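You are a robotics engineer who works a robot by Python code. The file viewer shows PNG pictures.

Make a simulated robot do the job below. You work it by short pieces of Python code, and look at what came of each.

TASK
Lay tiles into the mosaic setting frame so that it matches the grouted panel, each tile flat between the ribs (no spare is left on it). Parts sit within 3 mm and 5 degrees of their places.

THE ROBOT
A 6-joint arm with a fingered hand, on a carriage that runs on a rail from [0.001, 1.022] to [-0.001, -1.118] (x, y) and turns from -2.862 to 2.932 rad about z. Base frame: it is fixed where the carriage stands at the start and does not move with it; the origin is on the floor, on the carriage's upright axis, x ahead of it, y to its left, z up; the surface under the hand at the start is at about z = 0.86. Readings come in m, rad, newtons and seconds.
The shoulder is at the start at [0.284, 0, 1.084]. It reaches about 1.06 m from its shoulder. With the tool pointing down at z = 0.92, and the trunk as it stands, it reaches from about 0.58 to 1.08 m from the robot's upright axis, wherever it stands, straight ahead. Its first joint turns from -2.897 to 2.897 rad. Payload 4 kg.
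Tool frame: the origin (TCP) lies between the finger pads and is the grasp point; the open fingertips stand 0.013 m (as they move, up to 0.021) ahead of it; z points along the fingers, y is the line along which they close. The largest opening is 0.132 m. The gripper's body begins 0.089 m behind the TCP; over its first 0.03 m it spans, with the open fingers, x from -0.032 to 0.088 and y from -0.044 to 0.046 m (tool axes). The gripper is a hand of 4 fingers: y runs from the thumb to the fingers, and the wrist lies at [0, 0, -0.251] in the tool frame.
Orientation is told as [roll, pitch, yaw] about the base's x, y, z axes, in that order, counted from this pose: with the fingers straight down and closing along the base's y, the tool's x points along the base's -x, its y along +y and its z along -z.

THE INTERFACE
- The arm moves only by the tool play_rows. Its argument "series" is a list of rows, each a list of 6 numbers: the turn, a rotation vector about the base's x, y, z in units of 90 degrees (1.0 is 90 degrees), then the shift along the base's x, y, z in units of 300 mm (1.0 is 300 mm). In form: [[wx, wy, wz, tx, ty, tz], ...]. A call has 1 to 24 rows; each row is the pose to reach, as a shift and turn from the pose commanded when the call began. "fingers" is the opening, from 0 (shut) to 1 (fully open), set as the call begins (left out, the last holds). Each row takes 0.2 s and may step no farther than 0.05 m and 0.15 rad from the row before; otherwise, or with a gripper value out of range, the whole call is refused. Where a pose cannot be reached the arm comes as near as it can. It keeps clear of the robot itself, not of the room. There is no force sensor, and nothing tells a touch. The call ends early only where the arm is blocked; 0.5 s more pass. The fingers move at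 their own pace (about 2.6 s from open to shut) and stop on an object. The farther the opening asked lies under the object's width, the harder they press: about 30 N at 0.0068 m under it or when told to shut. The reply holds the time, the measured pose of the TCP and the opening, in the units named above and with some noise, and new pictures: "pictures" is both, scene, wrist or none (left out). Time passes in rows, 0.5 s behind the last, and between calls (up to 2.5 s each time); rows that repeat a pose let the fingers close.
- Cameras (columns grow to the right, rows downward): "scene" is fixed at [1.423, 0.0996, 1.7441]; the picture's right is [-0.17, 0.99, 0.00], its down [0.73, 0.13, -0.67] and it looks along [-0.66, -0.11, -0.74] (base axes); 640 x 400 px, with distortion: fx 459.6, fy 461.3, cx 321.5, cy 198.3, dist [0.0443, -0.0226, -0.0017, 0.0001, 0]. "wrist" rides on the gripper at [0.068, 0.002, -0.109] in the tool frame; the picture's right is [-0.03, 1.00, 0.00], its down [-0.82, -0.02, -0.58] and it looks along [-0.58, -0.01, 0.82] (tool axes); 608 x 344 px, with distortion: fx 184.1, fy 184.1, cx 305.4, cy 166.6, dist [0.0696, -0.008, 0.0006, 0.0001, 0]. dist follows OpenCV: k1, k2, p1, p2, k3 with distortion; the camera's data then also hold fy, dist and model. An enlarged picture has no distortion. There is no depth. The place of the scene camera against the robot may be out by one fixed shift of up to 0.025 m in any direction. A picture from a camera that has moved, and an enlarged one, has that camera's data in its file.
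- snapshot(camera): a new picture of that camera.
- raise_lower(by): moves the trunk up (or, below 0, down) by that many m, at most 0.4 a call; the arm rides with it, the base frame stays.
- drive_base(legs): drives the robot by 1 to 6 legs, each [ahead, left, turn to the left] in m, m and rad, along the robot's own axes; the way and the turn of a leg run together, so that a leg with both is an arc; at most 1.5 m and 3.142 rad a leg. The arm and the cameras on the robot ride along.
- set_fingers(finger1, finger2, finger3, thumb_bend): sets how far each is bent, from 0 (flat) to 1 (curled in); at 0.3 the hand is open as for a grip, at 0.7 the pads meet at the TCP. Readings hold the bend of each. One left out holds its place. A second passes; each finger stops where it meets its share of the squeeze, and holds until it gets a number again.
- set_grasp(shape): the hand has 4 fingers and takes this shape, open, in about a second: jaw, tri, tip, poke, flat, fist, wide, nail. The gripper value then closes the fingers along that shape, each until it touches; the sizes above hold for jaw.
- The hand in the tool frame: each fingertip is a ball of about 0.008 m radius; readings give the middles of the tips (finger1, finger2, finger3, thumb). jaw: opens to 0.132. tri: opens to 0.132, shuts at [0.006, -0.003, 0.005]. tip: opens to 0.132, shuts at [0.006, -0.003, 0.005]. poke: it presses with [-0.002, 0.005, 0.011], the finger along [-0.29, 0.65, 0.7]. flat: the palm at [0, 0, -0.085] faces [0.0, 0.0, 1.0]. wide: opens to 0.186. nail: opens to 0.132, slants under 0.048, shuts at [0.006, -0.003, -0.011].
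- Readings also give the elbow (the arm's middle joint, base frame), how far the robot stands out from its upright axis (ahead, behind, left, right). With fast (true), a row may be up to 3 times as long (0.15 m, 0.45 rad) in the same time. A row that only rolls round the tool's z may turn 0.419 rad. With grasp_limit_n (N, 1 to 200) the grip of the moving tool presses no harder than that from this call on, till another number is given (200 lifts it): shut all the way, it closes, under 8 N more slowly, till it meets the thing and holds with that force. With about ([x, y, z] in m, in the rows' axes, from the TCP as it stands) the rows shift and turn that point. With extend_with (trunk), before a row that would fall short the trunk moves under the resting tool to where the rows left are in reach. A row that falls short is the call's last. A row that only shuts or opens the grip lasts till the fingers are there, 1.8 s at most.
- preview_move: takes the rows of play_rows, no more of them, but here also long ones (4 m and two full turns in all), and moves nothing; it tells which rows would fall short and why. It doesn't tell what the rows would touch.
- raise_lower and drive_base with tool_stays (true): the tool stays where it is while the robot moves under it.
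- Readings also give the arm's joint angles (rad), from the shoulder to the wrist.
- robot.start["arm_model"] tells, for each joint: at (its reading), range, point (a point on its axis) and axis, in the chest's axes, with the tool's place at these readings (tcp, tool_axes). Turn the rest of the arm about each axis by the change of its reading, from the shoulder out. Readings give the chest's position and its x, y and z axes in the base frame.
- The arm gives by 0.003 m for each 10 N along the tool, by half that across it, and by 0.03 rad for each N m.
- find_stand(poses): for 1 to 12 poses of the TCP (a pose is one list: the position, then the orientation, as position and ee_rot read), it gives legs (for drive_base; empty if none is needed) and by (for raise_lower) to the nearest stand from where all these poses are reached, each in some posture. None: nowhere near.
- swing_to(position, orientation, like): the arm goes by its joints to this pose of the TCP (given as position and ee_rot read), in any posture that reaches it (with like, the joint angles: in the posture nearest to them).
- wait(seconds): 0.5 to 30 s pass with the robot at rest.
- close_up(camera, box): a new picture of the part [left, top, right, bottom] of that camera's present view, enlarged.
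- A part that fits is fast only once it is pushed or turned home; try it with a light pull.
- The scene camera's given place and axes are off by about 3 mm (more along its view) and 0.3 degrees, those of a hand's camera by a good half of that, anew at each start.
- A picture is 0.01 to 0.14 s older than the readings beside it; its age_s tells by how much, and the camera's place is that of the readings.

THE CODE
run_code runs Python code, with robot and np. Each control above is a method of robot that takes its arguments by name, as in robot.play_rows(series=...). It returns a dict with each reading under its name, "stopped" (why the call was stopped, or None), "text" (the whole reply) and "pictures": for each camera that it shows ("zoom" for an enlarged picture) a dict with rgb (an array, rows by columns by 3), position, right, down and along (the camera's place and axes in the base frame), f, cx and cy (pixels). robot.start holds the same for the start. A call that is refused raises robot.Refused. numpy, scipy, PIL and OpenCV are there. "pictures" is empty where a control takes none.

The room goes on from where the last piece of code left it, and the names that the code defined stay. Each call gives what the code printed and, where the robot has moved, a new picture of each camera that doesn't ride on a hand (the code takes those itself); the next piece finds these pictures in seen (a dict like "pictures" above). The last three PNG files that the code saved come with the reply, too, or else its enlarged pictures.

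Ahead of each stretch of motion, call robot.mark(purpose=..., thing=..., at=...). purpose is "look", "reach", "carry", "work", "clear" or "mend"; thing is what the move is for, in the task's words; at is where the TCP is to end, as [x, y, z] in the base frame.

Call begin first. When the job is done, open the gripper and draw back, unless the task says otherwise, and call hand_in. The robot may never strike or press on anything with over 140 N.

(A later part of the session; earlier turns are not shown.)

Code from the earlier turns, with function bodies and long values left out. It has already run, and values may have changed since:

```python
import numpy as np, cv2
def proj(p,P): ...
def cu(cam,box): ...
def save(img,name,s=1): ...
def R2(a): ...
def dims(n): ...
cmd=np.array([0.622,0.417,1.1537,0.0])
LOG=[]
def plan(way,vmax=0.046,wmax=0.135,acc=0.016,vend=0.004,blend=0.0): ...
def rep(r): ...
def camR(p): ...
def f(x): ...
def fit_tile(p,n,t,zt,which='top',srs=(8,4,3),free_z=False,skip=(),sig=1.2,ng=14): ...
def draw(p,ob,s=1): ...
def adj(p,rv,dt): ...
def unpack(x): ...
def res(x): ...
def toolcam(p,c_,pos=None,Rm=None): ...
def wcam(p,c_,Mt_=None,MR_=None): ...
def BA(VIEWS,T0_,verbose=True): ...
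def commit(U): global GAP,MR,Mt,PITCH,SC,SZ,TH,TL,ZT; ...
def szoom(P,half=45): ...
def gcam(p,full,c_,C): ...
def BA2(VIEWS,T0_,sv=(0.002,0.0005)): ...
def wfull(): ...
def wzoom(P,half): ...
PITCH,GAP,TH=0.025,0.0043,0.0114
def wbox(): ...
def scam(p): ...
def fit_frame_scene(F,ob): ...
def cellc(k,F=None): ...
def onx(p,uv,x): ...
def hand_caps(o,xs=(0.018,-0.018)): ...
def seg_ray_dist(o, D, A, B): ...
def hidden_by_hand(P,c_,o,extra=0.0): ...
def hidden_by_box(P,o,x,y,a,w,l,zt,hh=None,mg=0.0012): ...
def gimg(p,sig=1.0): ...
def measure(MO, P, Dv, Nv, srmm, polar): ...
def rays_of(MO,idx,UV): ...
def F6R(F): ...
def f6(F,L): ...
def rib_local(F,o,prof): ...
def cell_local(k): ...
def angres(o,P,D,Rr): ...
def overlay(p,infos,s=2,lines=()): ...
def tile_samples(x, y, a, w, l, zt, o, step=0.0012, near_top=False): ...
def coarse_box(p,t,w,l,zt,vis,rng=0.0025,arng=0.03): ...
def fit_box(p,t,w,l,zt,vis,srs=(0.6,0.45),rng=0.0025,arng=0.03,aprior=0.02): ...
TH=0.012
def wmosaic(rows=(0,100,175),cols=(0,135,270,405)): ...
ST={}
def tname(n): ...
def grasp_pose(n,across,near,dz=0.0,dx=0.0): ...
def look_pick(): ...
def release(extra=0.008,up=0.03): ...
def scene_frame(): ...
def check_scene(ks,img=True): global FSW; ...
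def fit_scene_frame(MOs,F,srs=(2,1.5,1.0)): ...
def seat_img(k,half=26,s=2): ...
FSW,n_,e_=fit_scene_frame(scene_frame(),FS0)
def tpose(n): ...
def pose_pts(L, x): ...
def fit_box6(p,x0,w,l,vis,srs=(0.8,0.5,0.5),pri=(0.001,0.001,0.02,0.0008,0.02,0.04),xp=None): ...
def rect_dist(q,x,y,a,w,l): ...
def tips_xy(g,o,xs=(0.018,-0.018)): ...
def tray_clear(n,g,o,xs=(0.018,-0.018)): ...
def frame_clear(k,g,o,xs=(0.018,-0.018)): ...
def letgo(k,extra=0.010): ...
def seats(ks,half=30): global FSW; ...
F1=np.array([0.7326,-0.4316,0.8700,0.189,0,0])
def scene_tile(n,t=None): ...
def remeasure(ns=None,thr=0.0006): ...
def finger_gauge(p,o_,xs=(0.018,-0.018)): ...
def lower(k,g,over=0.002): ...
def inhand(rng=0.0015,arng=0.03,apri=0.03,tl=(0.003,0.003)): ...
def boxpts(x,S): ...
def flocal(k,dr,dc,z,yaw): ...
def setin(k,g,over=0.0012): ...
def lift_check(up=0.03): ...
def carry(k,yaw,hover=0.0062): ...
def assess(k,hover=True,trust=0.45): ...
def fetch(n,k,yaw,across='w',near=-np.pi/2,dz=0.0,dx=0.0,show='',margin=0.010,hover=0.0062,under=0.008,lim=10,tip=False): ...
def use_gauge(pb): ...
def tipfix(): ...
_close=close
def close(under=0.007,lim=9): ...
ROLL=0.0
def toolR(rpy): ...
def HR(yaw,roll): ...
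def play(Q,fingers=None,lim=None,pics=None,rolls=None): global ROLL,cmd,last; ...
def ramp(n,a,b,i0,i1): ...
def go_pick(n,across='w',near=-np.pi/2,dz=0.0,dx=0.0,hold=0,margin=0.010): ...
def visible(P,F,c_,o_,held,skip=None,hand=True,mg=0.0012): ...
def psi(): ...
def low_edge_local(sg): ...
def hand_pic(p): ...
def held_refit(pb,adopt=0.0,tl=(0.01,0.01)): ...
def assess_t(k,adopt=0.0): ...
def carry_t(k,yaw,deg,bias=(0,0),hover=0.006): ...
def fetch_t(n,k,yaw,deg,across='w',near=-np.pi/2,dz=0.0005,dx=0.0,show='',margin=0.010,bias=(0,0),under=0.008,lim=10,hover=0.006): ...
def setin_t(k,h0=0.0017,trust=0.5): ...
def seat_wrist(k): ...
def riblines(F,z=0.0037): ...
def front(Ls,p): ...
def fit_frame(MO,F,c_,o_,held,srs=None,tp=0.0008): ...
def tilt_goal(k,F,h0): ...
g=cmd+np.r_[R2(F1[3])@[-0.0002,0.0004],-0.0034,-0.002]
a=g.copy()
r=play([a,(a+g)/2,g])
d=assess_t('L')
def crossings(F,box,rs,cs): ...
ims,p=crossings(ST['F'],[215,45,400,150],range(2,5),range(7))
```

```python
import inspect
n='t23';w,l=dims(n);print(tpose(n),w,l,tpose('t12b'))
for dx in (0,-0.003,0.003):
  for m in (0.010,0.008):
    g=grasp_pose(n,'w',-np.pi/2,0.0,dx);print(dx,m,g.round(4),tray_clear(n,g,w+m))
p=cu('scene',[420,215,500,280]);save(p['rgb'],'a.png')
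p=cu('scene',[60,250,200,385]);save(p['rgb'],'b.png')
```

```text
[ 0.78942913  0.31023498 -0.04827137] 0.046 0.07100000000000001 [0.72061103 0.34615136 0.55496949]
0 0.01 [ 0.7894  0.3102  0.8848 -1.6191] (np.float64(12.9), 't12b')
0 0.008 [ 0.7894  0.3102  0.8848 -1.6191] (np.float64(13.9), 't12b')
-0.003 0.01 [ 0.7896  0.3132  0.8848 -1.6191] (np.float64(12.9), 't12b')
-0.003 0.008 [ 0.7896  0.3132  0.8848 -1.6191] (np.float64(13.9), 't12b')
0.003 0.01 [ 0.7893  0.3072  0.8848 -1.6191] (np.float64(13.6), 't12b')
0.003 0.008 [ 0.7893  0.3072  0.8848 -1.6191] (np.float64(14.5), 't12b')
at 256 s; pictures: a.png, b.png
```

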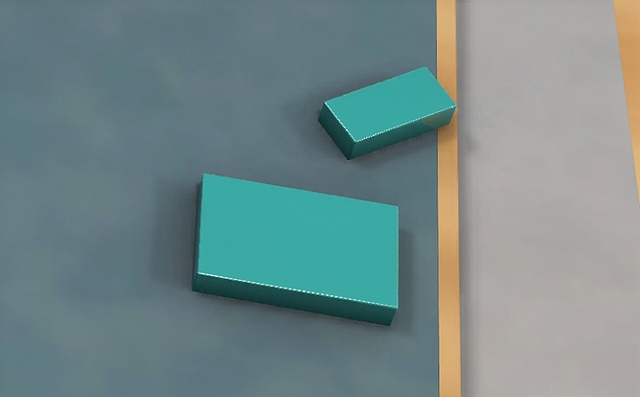

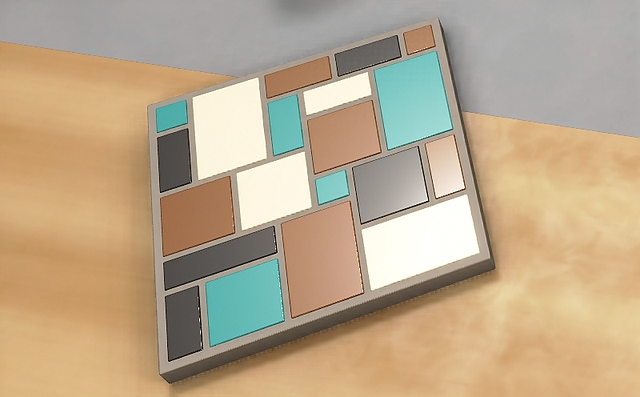

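```python
d=fetch_t('t23','K',0,11,across='w',near=-np.pi/2,dz=0.0,show='L',margin=0.0115)
print(cmd,ROLL)
```

```text
tray clearance (np.float64(12.1), 't12b')
pick t23 open 0.0571 off [-0.16  1.04 89.81] {0: (58, -0.32), 1: (37, -0.09), 2: (56, -0.22), 3: (37, -0.14)} tips z [5.0, 5.2, 5.0, 5.3]
frame moved [-0.01  0.18 -0.4 ] 64
  closed 0.0435 [[18.3, 27.7, 5.3], [-18.1, 28.7, 4.7], [-19.0, -29.5, 5.4], [18.6, -29.3, 5.1]]
  in hand [-0.21, 0.19, 90.29] hz -1.9 tilt [ 0.3 -0.9] {0: (28, -0.09), 1: (37, 0.02), 2: (23, -0.32), 3: (37, 0.04)} 0.049
  hover open 0.0435 rot [0.191, 0.0, 0.182] err [-0.5 -0.3  0.7]
  refit in hand: change [ 0.48 -0.33 -0.24] dz -0.1 tilt [ 0.2 -0.7] {0: (28, -0.04), 1: (37, -0.02), 2: (20, -0.03), 3: (37, 0.0)} 0.035
  K cell vs nominal [-4.  -0.8  2.5] F [0.5, -0.1, 0.3] (41, 31) 0.42 | need r,c mm [-4.12  0.63] deg 0.03 low edge over floor 3.5
[ 0.78445577 -0.5020703   0.89396807  0.18421873] 0.19198621771937624
at 268 s; pictures: scene, a.png, b.png
```

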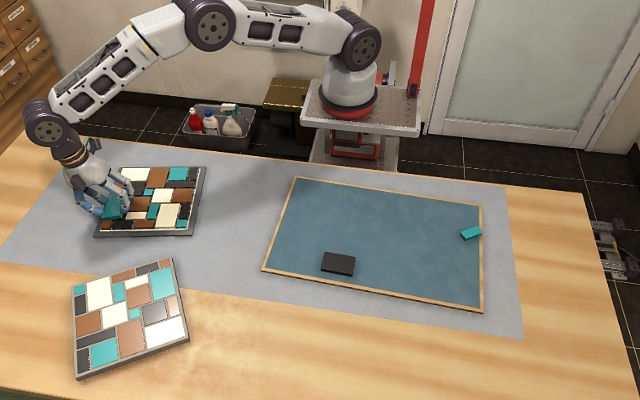

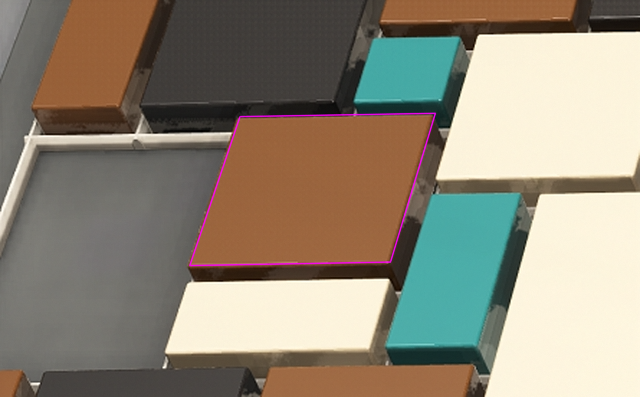

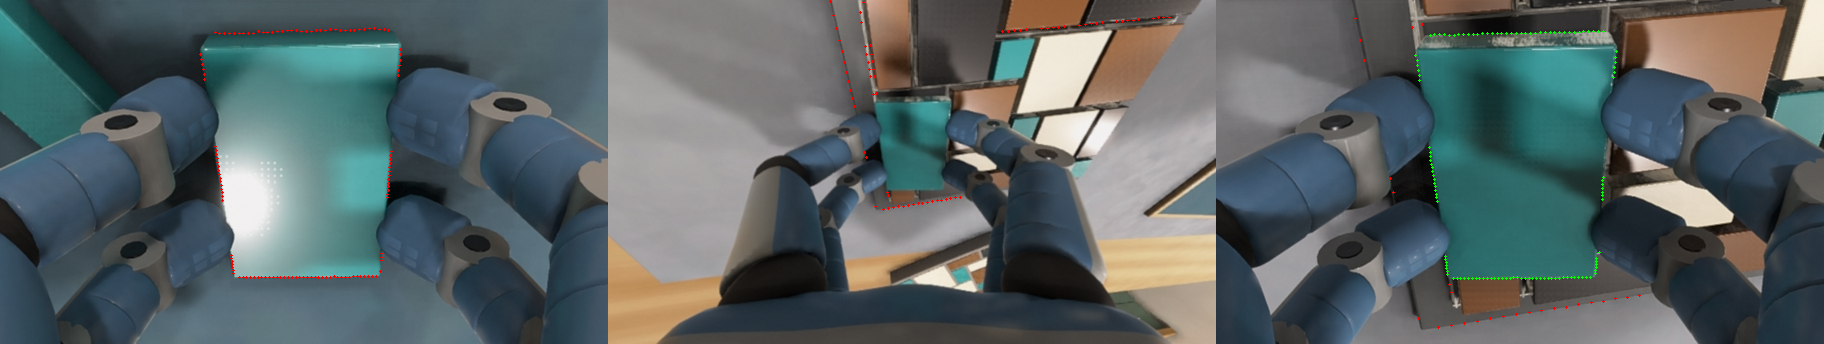

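```python
def cross2(Fs,box,rs,cs,s=2.2):
    p=wcam(cu('wrist',box),cmd);q=dict(p);q['rgb']=(255*(p['rgb']/255.)**0.6).astype(np.uint8);ims=overlay(q,[],s)
    for F_,col in zip(Fs,[(255,0,255),(255,255,0),(0,255,0)]):
        for a in rs:
            for b in cs:
                uv=(proj(p,f6(F_,np.array([(a-4)*PITCH,(b-4)*PITCH,0.0037])))+.5)*s-.5;cv2.circle(ims,(int(round(uv[0])),int(round(uv[1]))),2,col,-1)
    return ims,p
im1,p1=cross2([F1,ST['F']],[245,55,365,123],[3,4],[0,1,2]);save(im1,'a.png')
im2,p2=cross2([F1,ST['F']],[245,165,345,222],[7,8],[0,1,2,3]);save(im2,'b.png')
save(seats('K',45),'c.png',2)
```

```text
frame moved [-0.02  0.18 -0.35] 41
at 268 s; pictures: a.png, b.png, c.png
```

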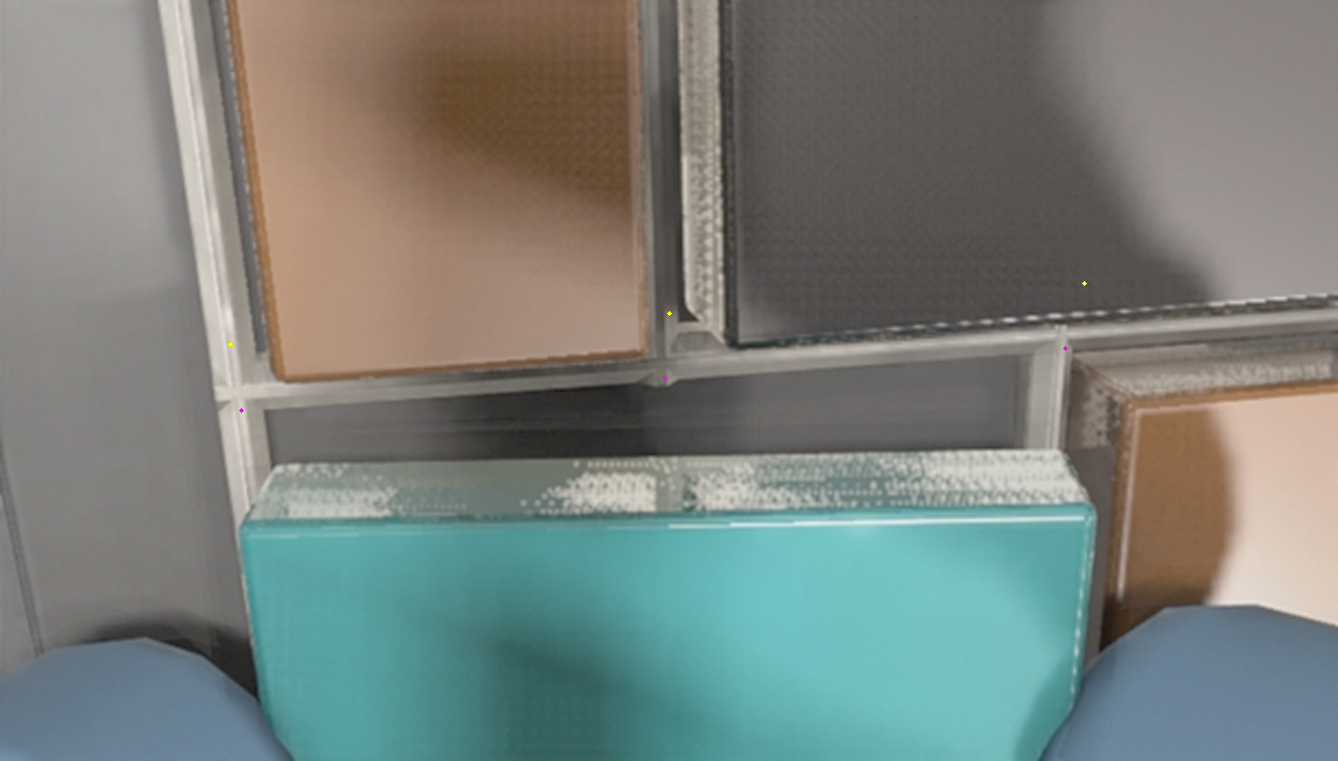

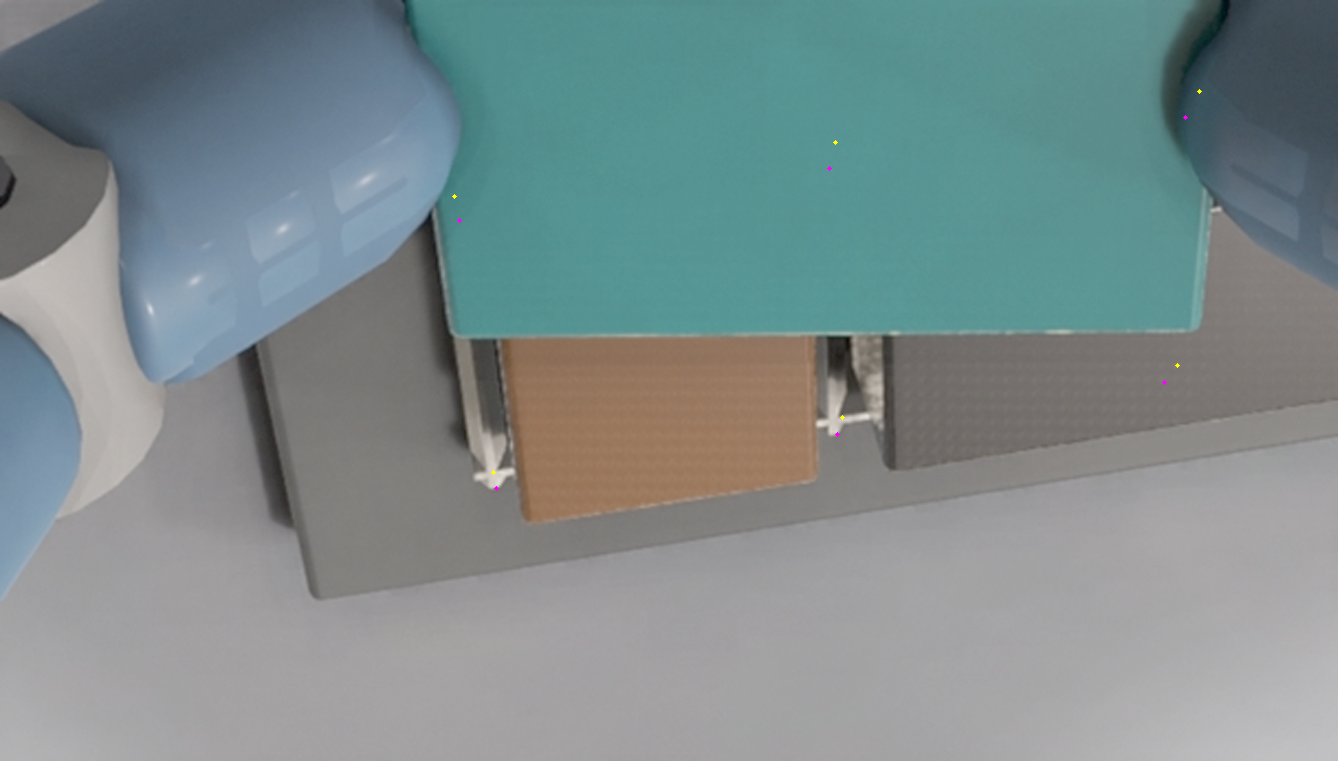

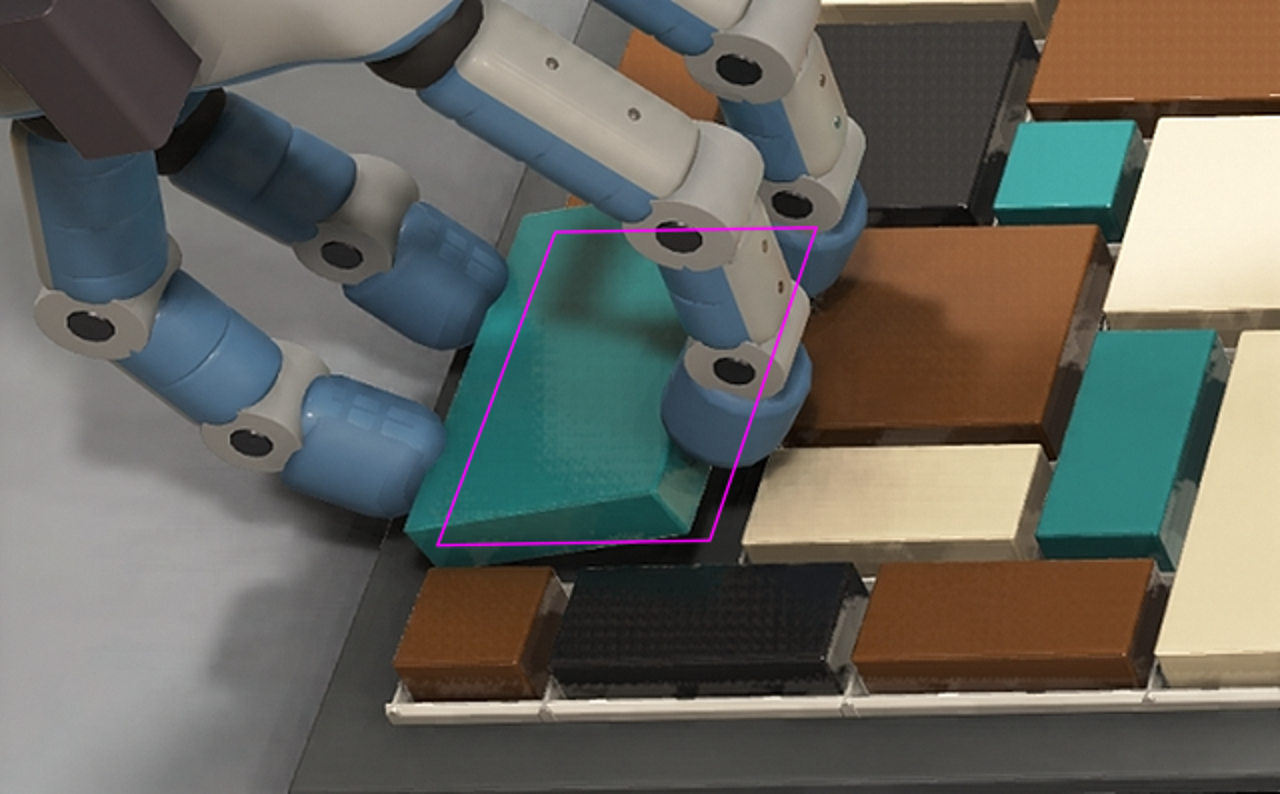

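```python
def crop_cross(p,F_,a,b,half=28,s=7,gam=0.7):
    uv=proj(p,f6(F_,np.array([(a-4)*PITCH,(b-4)*PITCH,0.0037])));u0,v0=int(round(uv[0]))-half,int(round(uv[1]))-half
    im=p['rgb'][v0:v0+2*half,u0:u0+2*half].astype(np.float32);im=(im-im.min())/(im.max()-im.min());im=(255*im**gam).astype(np.uint8)
    im=cv2.resize(im,None,fx=s,fy=s,interpolation=cv2.INTER_CUBIC);c=(uv-[u0,v0]+.5)*s-.5;cv2.circle(im,(int(round(c[0])),int(round(c[1]))),3,(255,0,255),-1)
    return im,(u0,v0)
pts=[(p1,4,0),(p1,4,1),(p1,4,2),(p2,8,0),(p2,8,1)]
cr=[crop_cross(p,F1,a,b) for p,a,b in pts]
save(np.hstack([c[0] for c in cr[:3]]),'a.png');save(np.hstack([c[0] for c in cr[3:]]),'b.png');print([c[1] for c in cr],cr[0][0].shape)
```

```text
[(81, 158), (274, 144), (456, 130), (197, 193), (352, 169)] (392, 392, 3)
at 268 s; pictures: a.png, b.png
```

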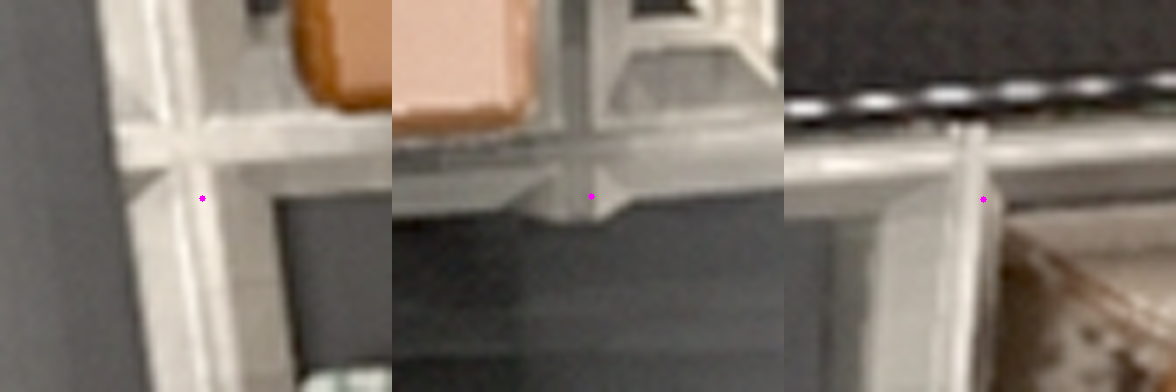

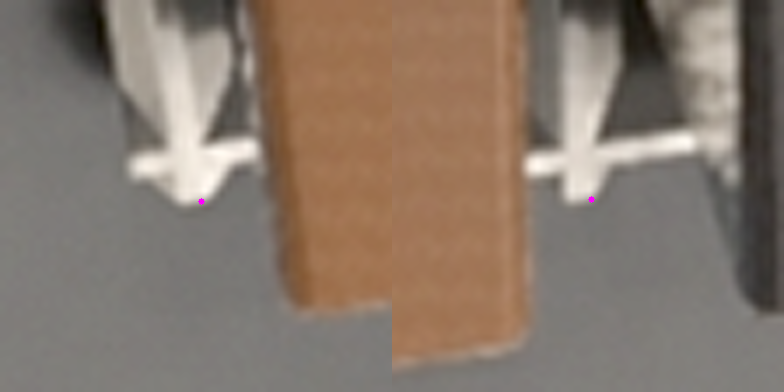

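```python
from scipy.optimize import least_squares
meas=[(187,155),(186,155),(183,152),(190,159),(190,156)]
def solve_cross(pts,cr,meas,s=7,pz=0.0008):
    UVs=[(np.array(m)+.5)/s-.5+np.array(c[1]) for m,c in zip(meas,cr)]
    def res(x):
        F_=F1+np.r_[x[:4],x[4:]]
        out=[(proj(p,f6(F_,np.array([(a-4)*PITCH,(b-4)*PITCH,0.0037])))-uv)/0.7 for (p,a,b),uv in zip(pts,UVs)]
        C=f6(F_,cell_local('K')[0])-f6(F1,cell_local('K')[0])
        return np.r_[np.ravel(out),C[2]/pz,x[3]/0.01,x[4:]/0.005]
    r=least_squares(res,np.zeros(6),x_scale=0.001);return F1+r.x,r.fun
Fk,e=solve_cross(pts,cr,meas);print(e.round(2))
print('cell vs nominal',((f6(Fk,cell_local('K')[0])-f6(F1,cell_local('K')[0]))*1000).round(2),((Fk-F1)[3:]*1000).round(1))
for adopt in (0,1):
    off0=ST['off'].copy()
    if adopt:
        Hm=HR(cmd[3],ROLL);pb=wzoom(cmd[:3]+Hm@np.r_[ST['off'][:2],ST['hz']-0.004],max(72,ST['l']*1000*1.65));i2=held_refit(pb,1.0)
    d=tilt_goal('K',Fk,0)-cmd
    print(adopt,'need r,c',(R2(F1[3]).T@d[:2]*1000).round(2),'deg',round(np.degrees(d[3]),2),'low edge over floor',round(-d[2]*1000,1))
    offnew=ST['off'].copy();ST['off']=off0
print(off0,offnew)
# held tile outline overlay
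Hm=HR(cmd[3],ROLL)
def tile_corners(off,z):
    w,l=ST['w'],ST['l'];c=np.array([[sx*w/2,sy*l/2] for sx,sy in((1,1),(1,-1),(-1,-1),(-1,1))])
    return np.c_[c@R2(off[2]).T+off[:2],np.full(4,z)]@Hm.T+cmd[:3]
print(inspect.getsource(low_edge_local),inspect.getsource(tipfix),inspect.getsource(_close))
im=overlay(p1,[],2.2)
for off,col in((off0,(255,0,255)),(offnew,(255,255,0))):
    for z in (ST['hz'],ST['hz']-TH):
        for P_ in tile_corners(off,z):
            uv=(proj(p1,P_)+.5)*2.2-.5;cv2.circle(im,(int(round(uv[0])),int(round(uv[1]))),2,col,-1)
save(im,'a.png')
```

```text
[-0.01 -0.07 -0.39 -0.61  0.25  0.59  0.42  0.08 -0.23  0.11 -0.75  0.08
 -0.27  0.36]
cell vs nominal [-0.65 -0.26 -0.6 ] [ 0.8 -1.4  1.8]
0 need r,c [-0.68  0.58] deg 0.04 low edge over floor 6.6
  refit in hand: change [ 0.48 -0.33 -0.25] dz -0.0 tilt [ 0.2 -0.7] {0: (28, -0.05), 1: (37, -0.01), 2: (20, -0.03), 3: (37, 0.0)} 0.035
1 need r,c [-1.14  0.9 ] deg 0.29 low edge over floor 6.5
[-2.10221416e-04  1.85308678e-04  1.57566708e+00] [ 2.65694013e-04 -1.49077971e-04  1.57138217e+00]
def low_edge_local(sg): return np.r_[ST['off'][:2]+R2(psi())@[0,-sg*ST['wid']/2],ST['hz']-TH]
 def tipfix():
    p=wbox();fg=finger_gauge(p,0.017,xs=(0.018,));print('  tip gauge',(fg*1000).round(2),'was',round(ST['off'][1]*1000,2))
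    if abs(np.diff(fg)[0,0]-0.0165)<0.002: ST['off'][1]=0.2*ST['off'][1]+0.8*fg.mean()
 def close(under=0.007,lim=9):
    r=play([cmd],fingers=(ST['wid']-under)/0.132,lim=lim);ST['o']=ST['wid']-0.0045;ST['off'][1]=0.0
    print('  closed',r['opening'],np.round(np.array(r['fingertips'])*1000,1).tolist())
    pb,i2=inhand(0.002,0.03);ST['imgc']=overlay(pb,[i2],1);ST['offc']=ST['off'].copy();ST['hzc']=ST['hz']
at 268 s; pictures: a.png
```

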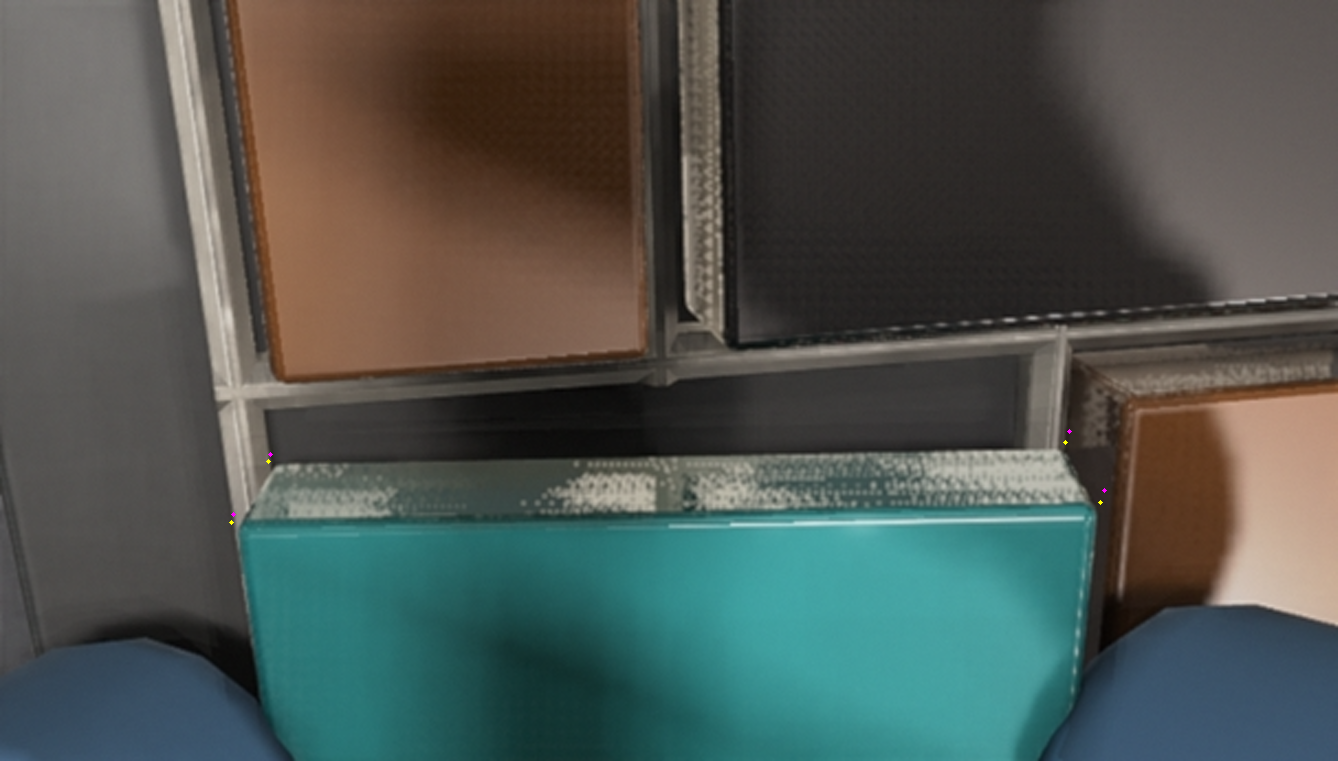

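```python
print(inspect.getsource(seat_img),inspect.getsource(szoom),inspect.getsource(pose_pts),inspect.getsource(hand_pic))
def held6():
    Hm=HR(cmd[3],ROLL);pb=wzoom(cmd[:3]+Hm@np.r_[ST['off'][:2],ST['hz']-0.004],max(72,ST['l']*1000*1.65))
    q=hand_pic(pb);vis=lambda P:~hidden_by_hand(P@Hm.T+cmd[:3],cmd,ST['o'],-0.002)
    x,i2=fit_box6(q,np.r_[ST['off'],ST['hz'],0,0],ST['w'],ST['l'],vis,pri=(0.001,0.001,0.02,0.0006,0.01,0.01))
    w,l=ST['w'],ST['l'];c=np.array([[sx*w/2,sy*l/2,z] for z in(0,-TH) for sx,sy in((1,1),(1,-1),(-1,-1),(-1,1))])
    return pose_pts(c,x)[0]@Hm.T+cmd[:3],x
W8,x6=held6();L8=(W8-Fk[:3])@F6R(Fk);print(((L8-cell_local('K')[0])*1000).round(2))
```

```text
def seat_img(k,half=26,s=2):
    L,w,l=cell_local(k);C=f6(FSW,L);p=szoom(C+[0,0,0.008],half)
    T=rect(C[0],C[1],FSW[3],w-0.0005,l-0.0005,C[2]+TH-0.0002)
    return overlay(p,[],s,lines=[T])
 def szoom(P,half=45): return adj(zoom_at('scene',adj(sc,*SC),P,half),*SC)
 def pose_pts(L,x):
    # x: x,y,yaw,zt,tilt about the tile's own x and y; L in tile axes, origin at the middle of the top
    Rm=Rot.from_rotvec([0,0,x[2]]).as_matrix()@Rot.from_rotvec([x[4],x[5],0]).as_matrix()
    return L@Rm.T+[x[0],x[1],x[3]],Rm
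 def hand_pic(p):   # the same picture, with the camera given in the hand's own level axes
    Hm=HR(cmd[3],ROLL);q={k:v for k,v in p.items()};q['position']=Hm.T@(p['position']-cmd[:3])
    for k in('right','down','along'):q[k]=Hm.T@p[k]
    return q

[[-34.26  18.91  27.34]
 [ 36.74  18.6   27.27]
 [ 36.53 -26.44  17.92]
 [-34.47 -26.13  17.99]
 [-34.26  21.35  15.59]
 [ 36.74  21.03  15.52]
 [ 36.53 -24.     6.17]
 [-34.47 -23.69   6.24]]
at 268 s; pictures: 1423_zoom.png
```

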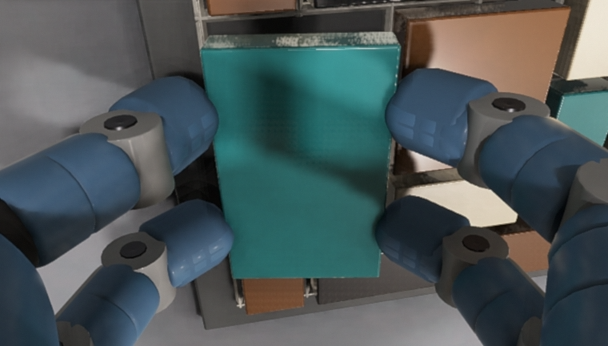

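```python
C=f6(FSW,cell_local('K')[0]);ps=szoom(C+[0.03,0,0.012],24)
S8=f6(FSW,L8);q=dict(ps);q['rgb']=(255*(ps['rgb']/255.)**0.7).astype(np.uint8)
im=overlay(q,[],2.2)
def dot(im,p,P_,s,col):
    uv=(proj(p,P_)+.5)*s-.5;cv2.circle(im,(int(round(uv[0])),int(round(uv[1]))),2,col,-1)
for P_ in S8: dot(im,ps,P_,2.2,(255,0,255))
for P_ in f6(FSW,L8-[0.001,0,0]): dot(im,ps,P_,2.2,(255,255,0))
for b in (0,1,2): dot(im,ps,f6(FSW,np.array([4*PITCH,(b-4)*PITCH,0.0037])),2.2,(255,0,0))
save(im,'a.png')
```

```text
at 268 s; pictures: a.png
```

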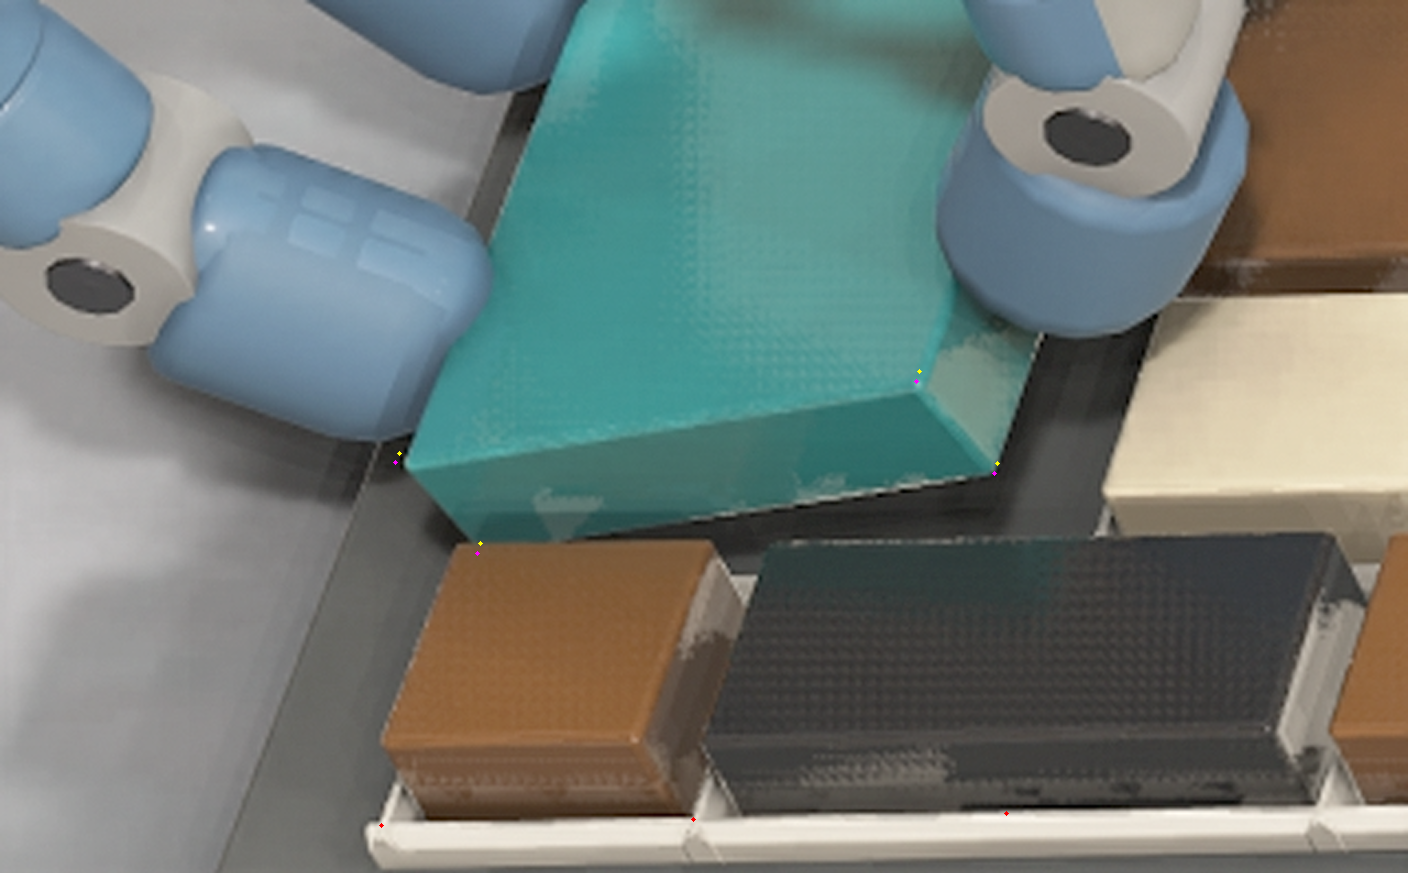

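```python
ST['off']=offnew.copy();ST['F']=Fk
g=tilt_goal('K',Fk,0.0050);print((g-cmd)*[1000,1000,1000,57.3])
g[:2]+=R2(F1[3])@np.array([0.0,-0.0001])
r=play([g]);print(r['opening'])
def snapK():
    global p1,p2,pts,cr
    p1=wcam(cu('wrist',[245,55,365,123]),cmd);p2=wcam(cu('wrist',[245,165,345,222]),cmd)
    pts=[(p1,4,0),(p1,4,1),(p1,4,2),(p2,8,0),(p2,8,1)];cr=[crop_cross(p,Fk,a,b) for p,a,b in pts]
    save(np.hstack([c[0] for c in cr[:3]]),'a.png');save(np.hstack([c[0] for c in cr[3:]]),'b.png')
snapK()
W8,x6=held6();L8=(W8-Fk[:3])@F6R(Fk);print(((L8-cell_local('K')[0])*1000).round(2))
def sceneK():
    C=f6(FSW,cell_local('K')[0]);ps=szoom(C+[0.03,0,0.012],24);q=dict(ps);q['rgb']=(255*(ps['rgb']/255.)**0.7).astype(np.uint8);im=overlay(q,[],2.2)
    for P_ in f6(FSW,L8): dot(im,ps,P_,2.2,(255,0,255))
    return im
save(sceneK(),'c.png')
```

```text
[-1.29330132  0.67331651 -1.53313743  0.28510672]
0.0435
[[-35.45  19.7   25.81]
 [ 35.55  19.75  25.66]
 [ 35.56 -25.31  16.39]
 [-35.44 -25.36  16.53]
 [-35.47  22.12  14.05]
 [ 35.53  22.16  13.91]
 [ 35.54 -22.89   4.63]
 [-35.46 -22.94   4.78]]
at 269 s; pictures: scene, a.png, b.png, c.png
```

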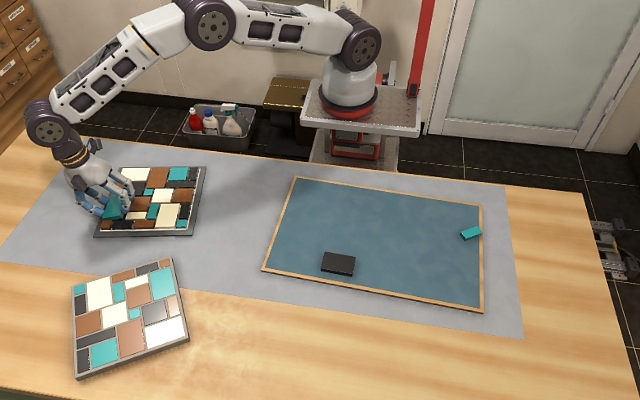

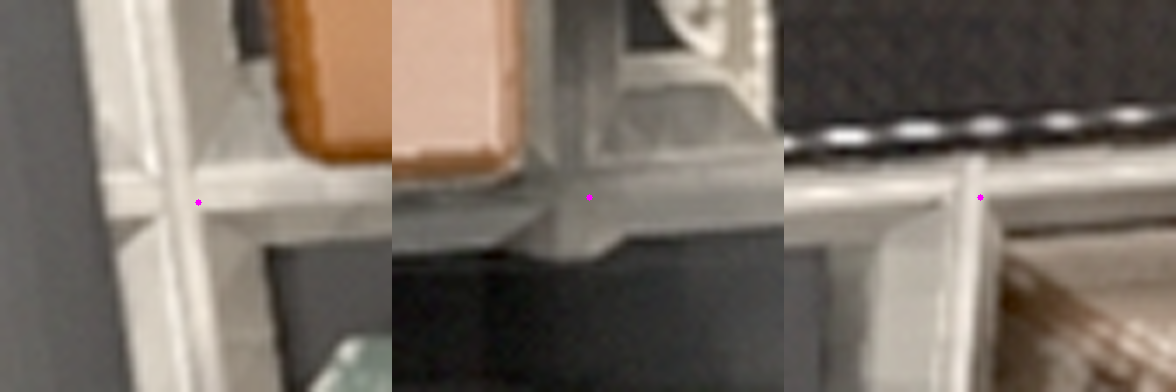

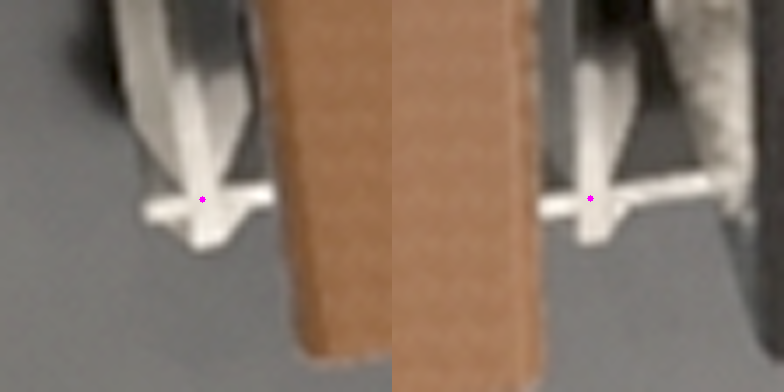

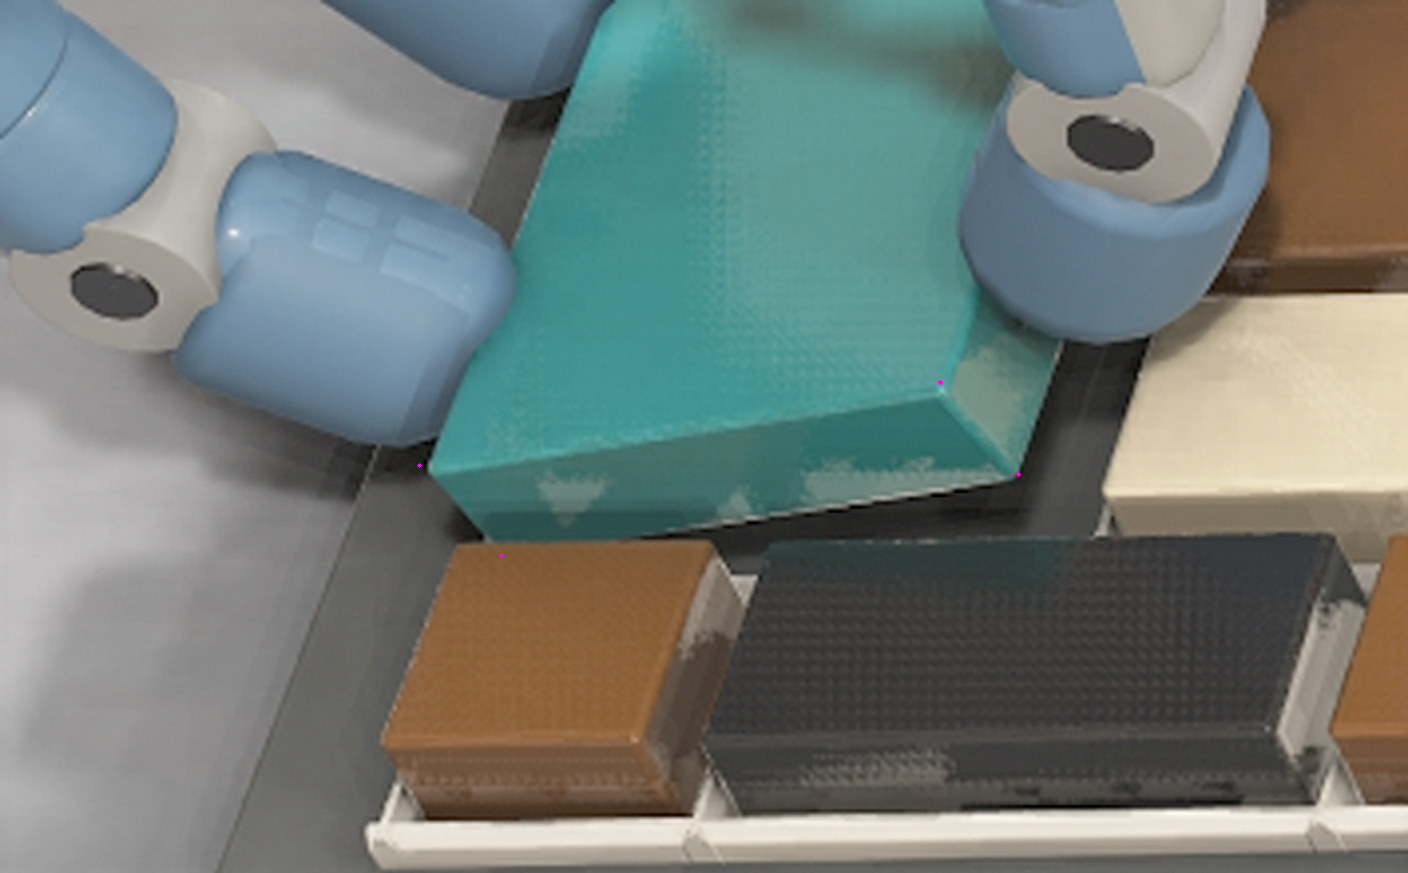

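```python
meas=[(178,202),(178,198),(184,188),(203,203),(201,200)]
Fk2,e=solve_cross(pts,cr,meas);print(e.round(2))
print('cell vs nominal',((f6(Fk2,cell_local('K')[0])-f6(F1,cell_local('K')[0]))*1000).round(2),((Fk2-F1)[3:]*1000).round(1))
L8=(W8-Fk2[:3])@F6R(Fk2);print(((L8-cell_local('K')[0])*1000).round(2))
d=tilt_goal('K',Fk2,0)-cmd
print('need r,c',(R2(F1[3]).T@d[:2]*1000).round(2),'deg',round(np.degrees(d[3]),2),'low edge over floor',round(-d[2]*1000,1))
```

```text
[-0.04  0.46  0.28 -0.83 -0.14  0.25  0.09  0.08 -0.2   0.1  -0.52  0.45
  0.16  0.36]
cell vs nominal [-0.72 -0.48 -0.41] [4.5 0.8 1.8]
[[-35.26  20.09  25.59]
 [ 35.74  19.87  25.42]
 [ 35.58 -25.2   16.24]
 [-35.42 -24.98  16.41]
 [-35.28  22.49  13.84]
 [ 35.72  22.27  13.66]
 [ 35.56 -22.81   4.48]
 [-35.44 -22.59   4.66]]
need r,c [-0.1  -0.11] deg 0.21 low edge over floor 4.8
at 269 s; pictures: none, as the robot has not moved
```

```python
g=cmd.copy();g[:2]+=R2(F1[3])@np.array([-0.00015,-0.0002]);g[3]+=np.radians(0.1);g[2]-=0.0031
b=g.copy();b[2]=cmd[2]-0.0015
r=play([b,g]);print(r['opening'],[round(t[2]*1000,1) for t in r['fingertips']])
Fk=Fk2;snapK();x_prev=x6
W8,x6=held6();print('in-hand change',((x6-x_prev)*[1000,1000,57.3,1000,57.3,57.3]).round(2));L8=(W8-Fk[:3])@F6R(Fk);print(((L8-cell_local('K')[0])*1000).round(2))
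save(sceneK(),'c.png')
```

```text
0.0435 [5.3, 4.2, 5.4, 5.1]
in-hand change [ 0.04 -0.14  0.03 -0.17 -0.23  0.03]
[[-35.41  19.74  22.15]
 [ 35.59  19.62  22.26]
 [ 35.53 -25.46  13.1 ]
 [-35.47 -25.34  12.99]
 [-35.39  22.13  10.39]
 [ 35.61  22.01  10.5 ]
 [ 35.55 -23.07   1.34]
 [-35.45 -22.95   1.23]]
at 269 s; pictures: scene, a.png, b.png, c.png
```

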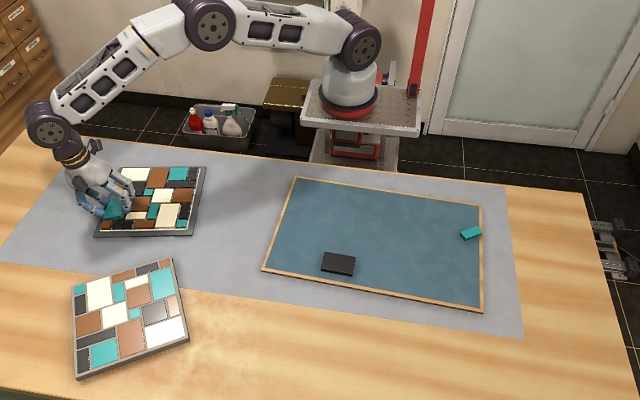

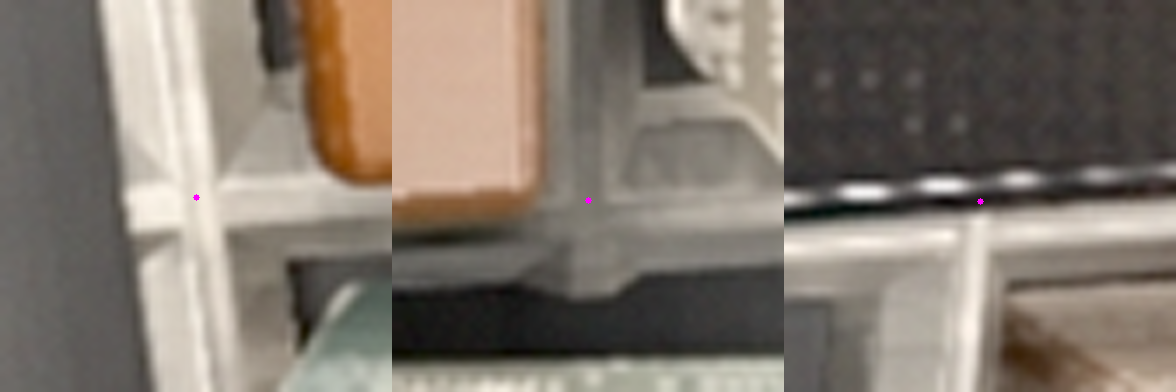

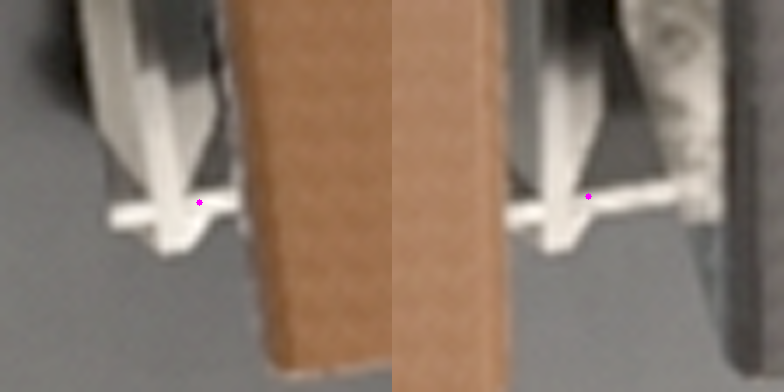

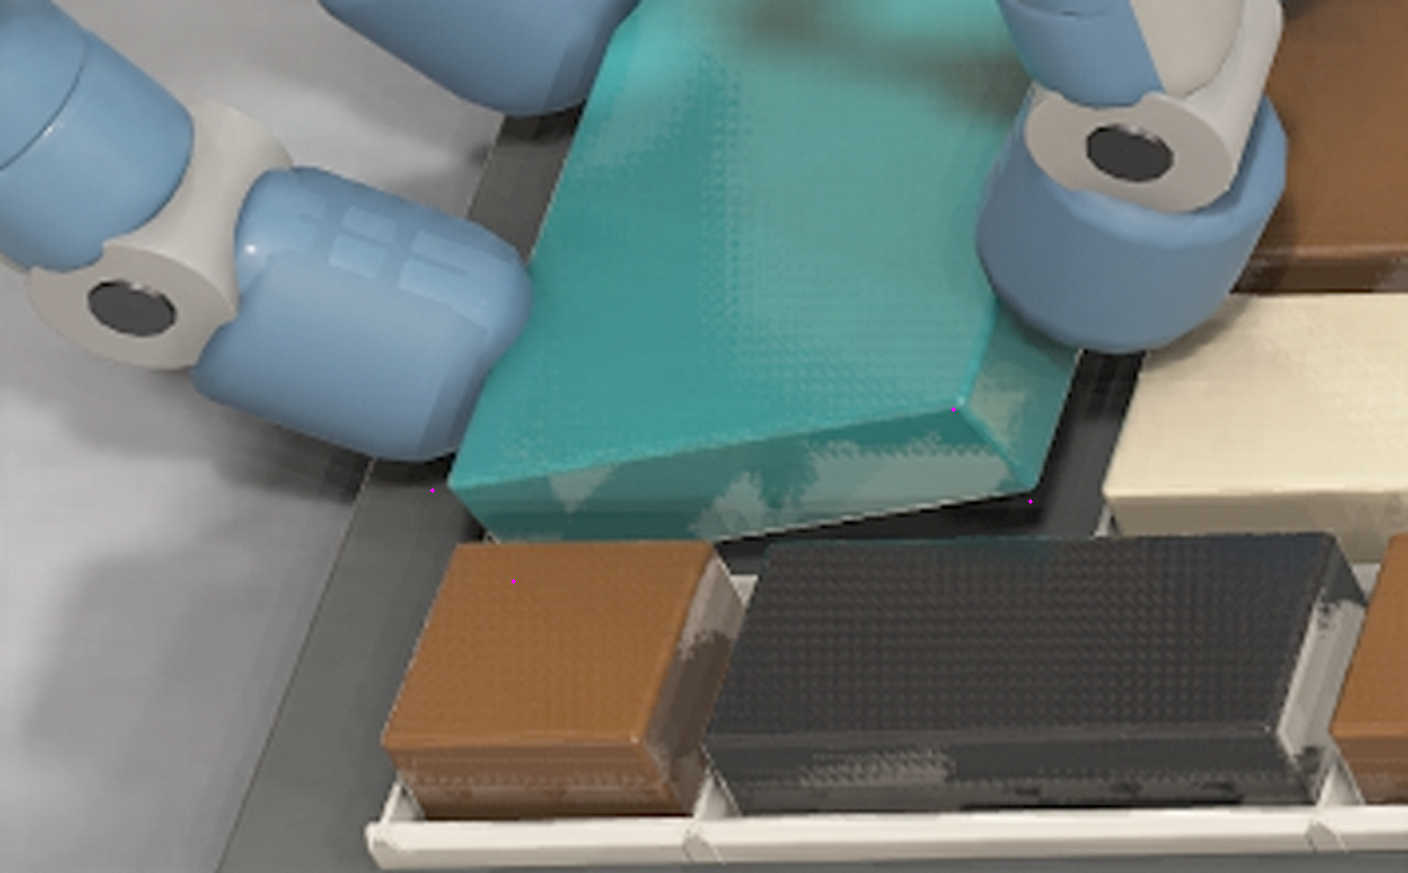

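```python
meas=[(203,213),(200,230),(193,233),(170,209),(164,207)]
Fk3,e=solve_cross(pts,cr,meas);print(e.round(2))
print('cell vs nominal',((f6(Fk3,cell_local('K')[0])-f6(F1,cell_local('K')[0]))*1000).round(2),((Fk3-F1)[3:]*1000).round(1))
L8=(W8-Fk3[:3])@F6R(Fk3);print(((L8-cell_local('K')[0])*1000).round(2))
d=tilt_goal('K',Fk3,0)-cmd
print('need r,c',(R2(F1[3]).T@d[:2]*1000).round(2),'deg',round(np.degrees(d[3]),2),'low edge over floor',round(-d[2]*1000,1))
for c_,r_ in LOG[-3:]: print(c_.round(4),r_['position'],r_['ee_rot'])
save(sceneK(),'c.png');q=dict(p1);q['rgb']=(255*(p1['rgb']/255.)**0.6).astype(np.uint8);save(overlay(q,[],2.2),'a.png')
p3=cu('wrist',[330,90,440,200]);save(p3['rgb'],'b.png',2)
```

```text
[-0.06  0.1  -0.08 -0.87 -0.04  0.7  -0.06  0.04  0.31  0.12 -0.72 -0.28
 -0.25  0.56]
cell vs nominal [-0.2  -0.6  -0.58] [-2.8 -1.3  2.8]
[[-36.07  19.65  22.3 ]
 [ 34.93  20.05  22.51]
 [ 35.21 -25.02  13.27]
 [-35.79 -25.41  13.06]
 [-36.05  22.06  10.54]
 [ 34.95  22.46  10.76]
 [ 35.23 -22.61   1.52]
 [-35.77 -23.     1.3 ]]
need r,c [ 0.51 -0.11] deg -0.3 low edge over floor 1.9
[ 0.7845 -0.5021  0.894   0.1842] [0.784, -0.5024, 0.8947] [0.191, 0.0, 0.182]
[ 0.7832 -0.5015  0.8924  0.1892] [0.7843, -0.5022, 0.8925] [0.191, 0.0, 0.182]
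[ 0.7831 -0.5017  0.8893  0.1909] [0.7831, -0.5015, 0.8892] [0.19, -0.001, 0.192]
at 269 s; pictures: c.png, a.png, b.png
```

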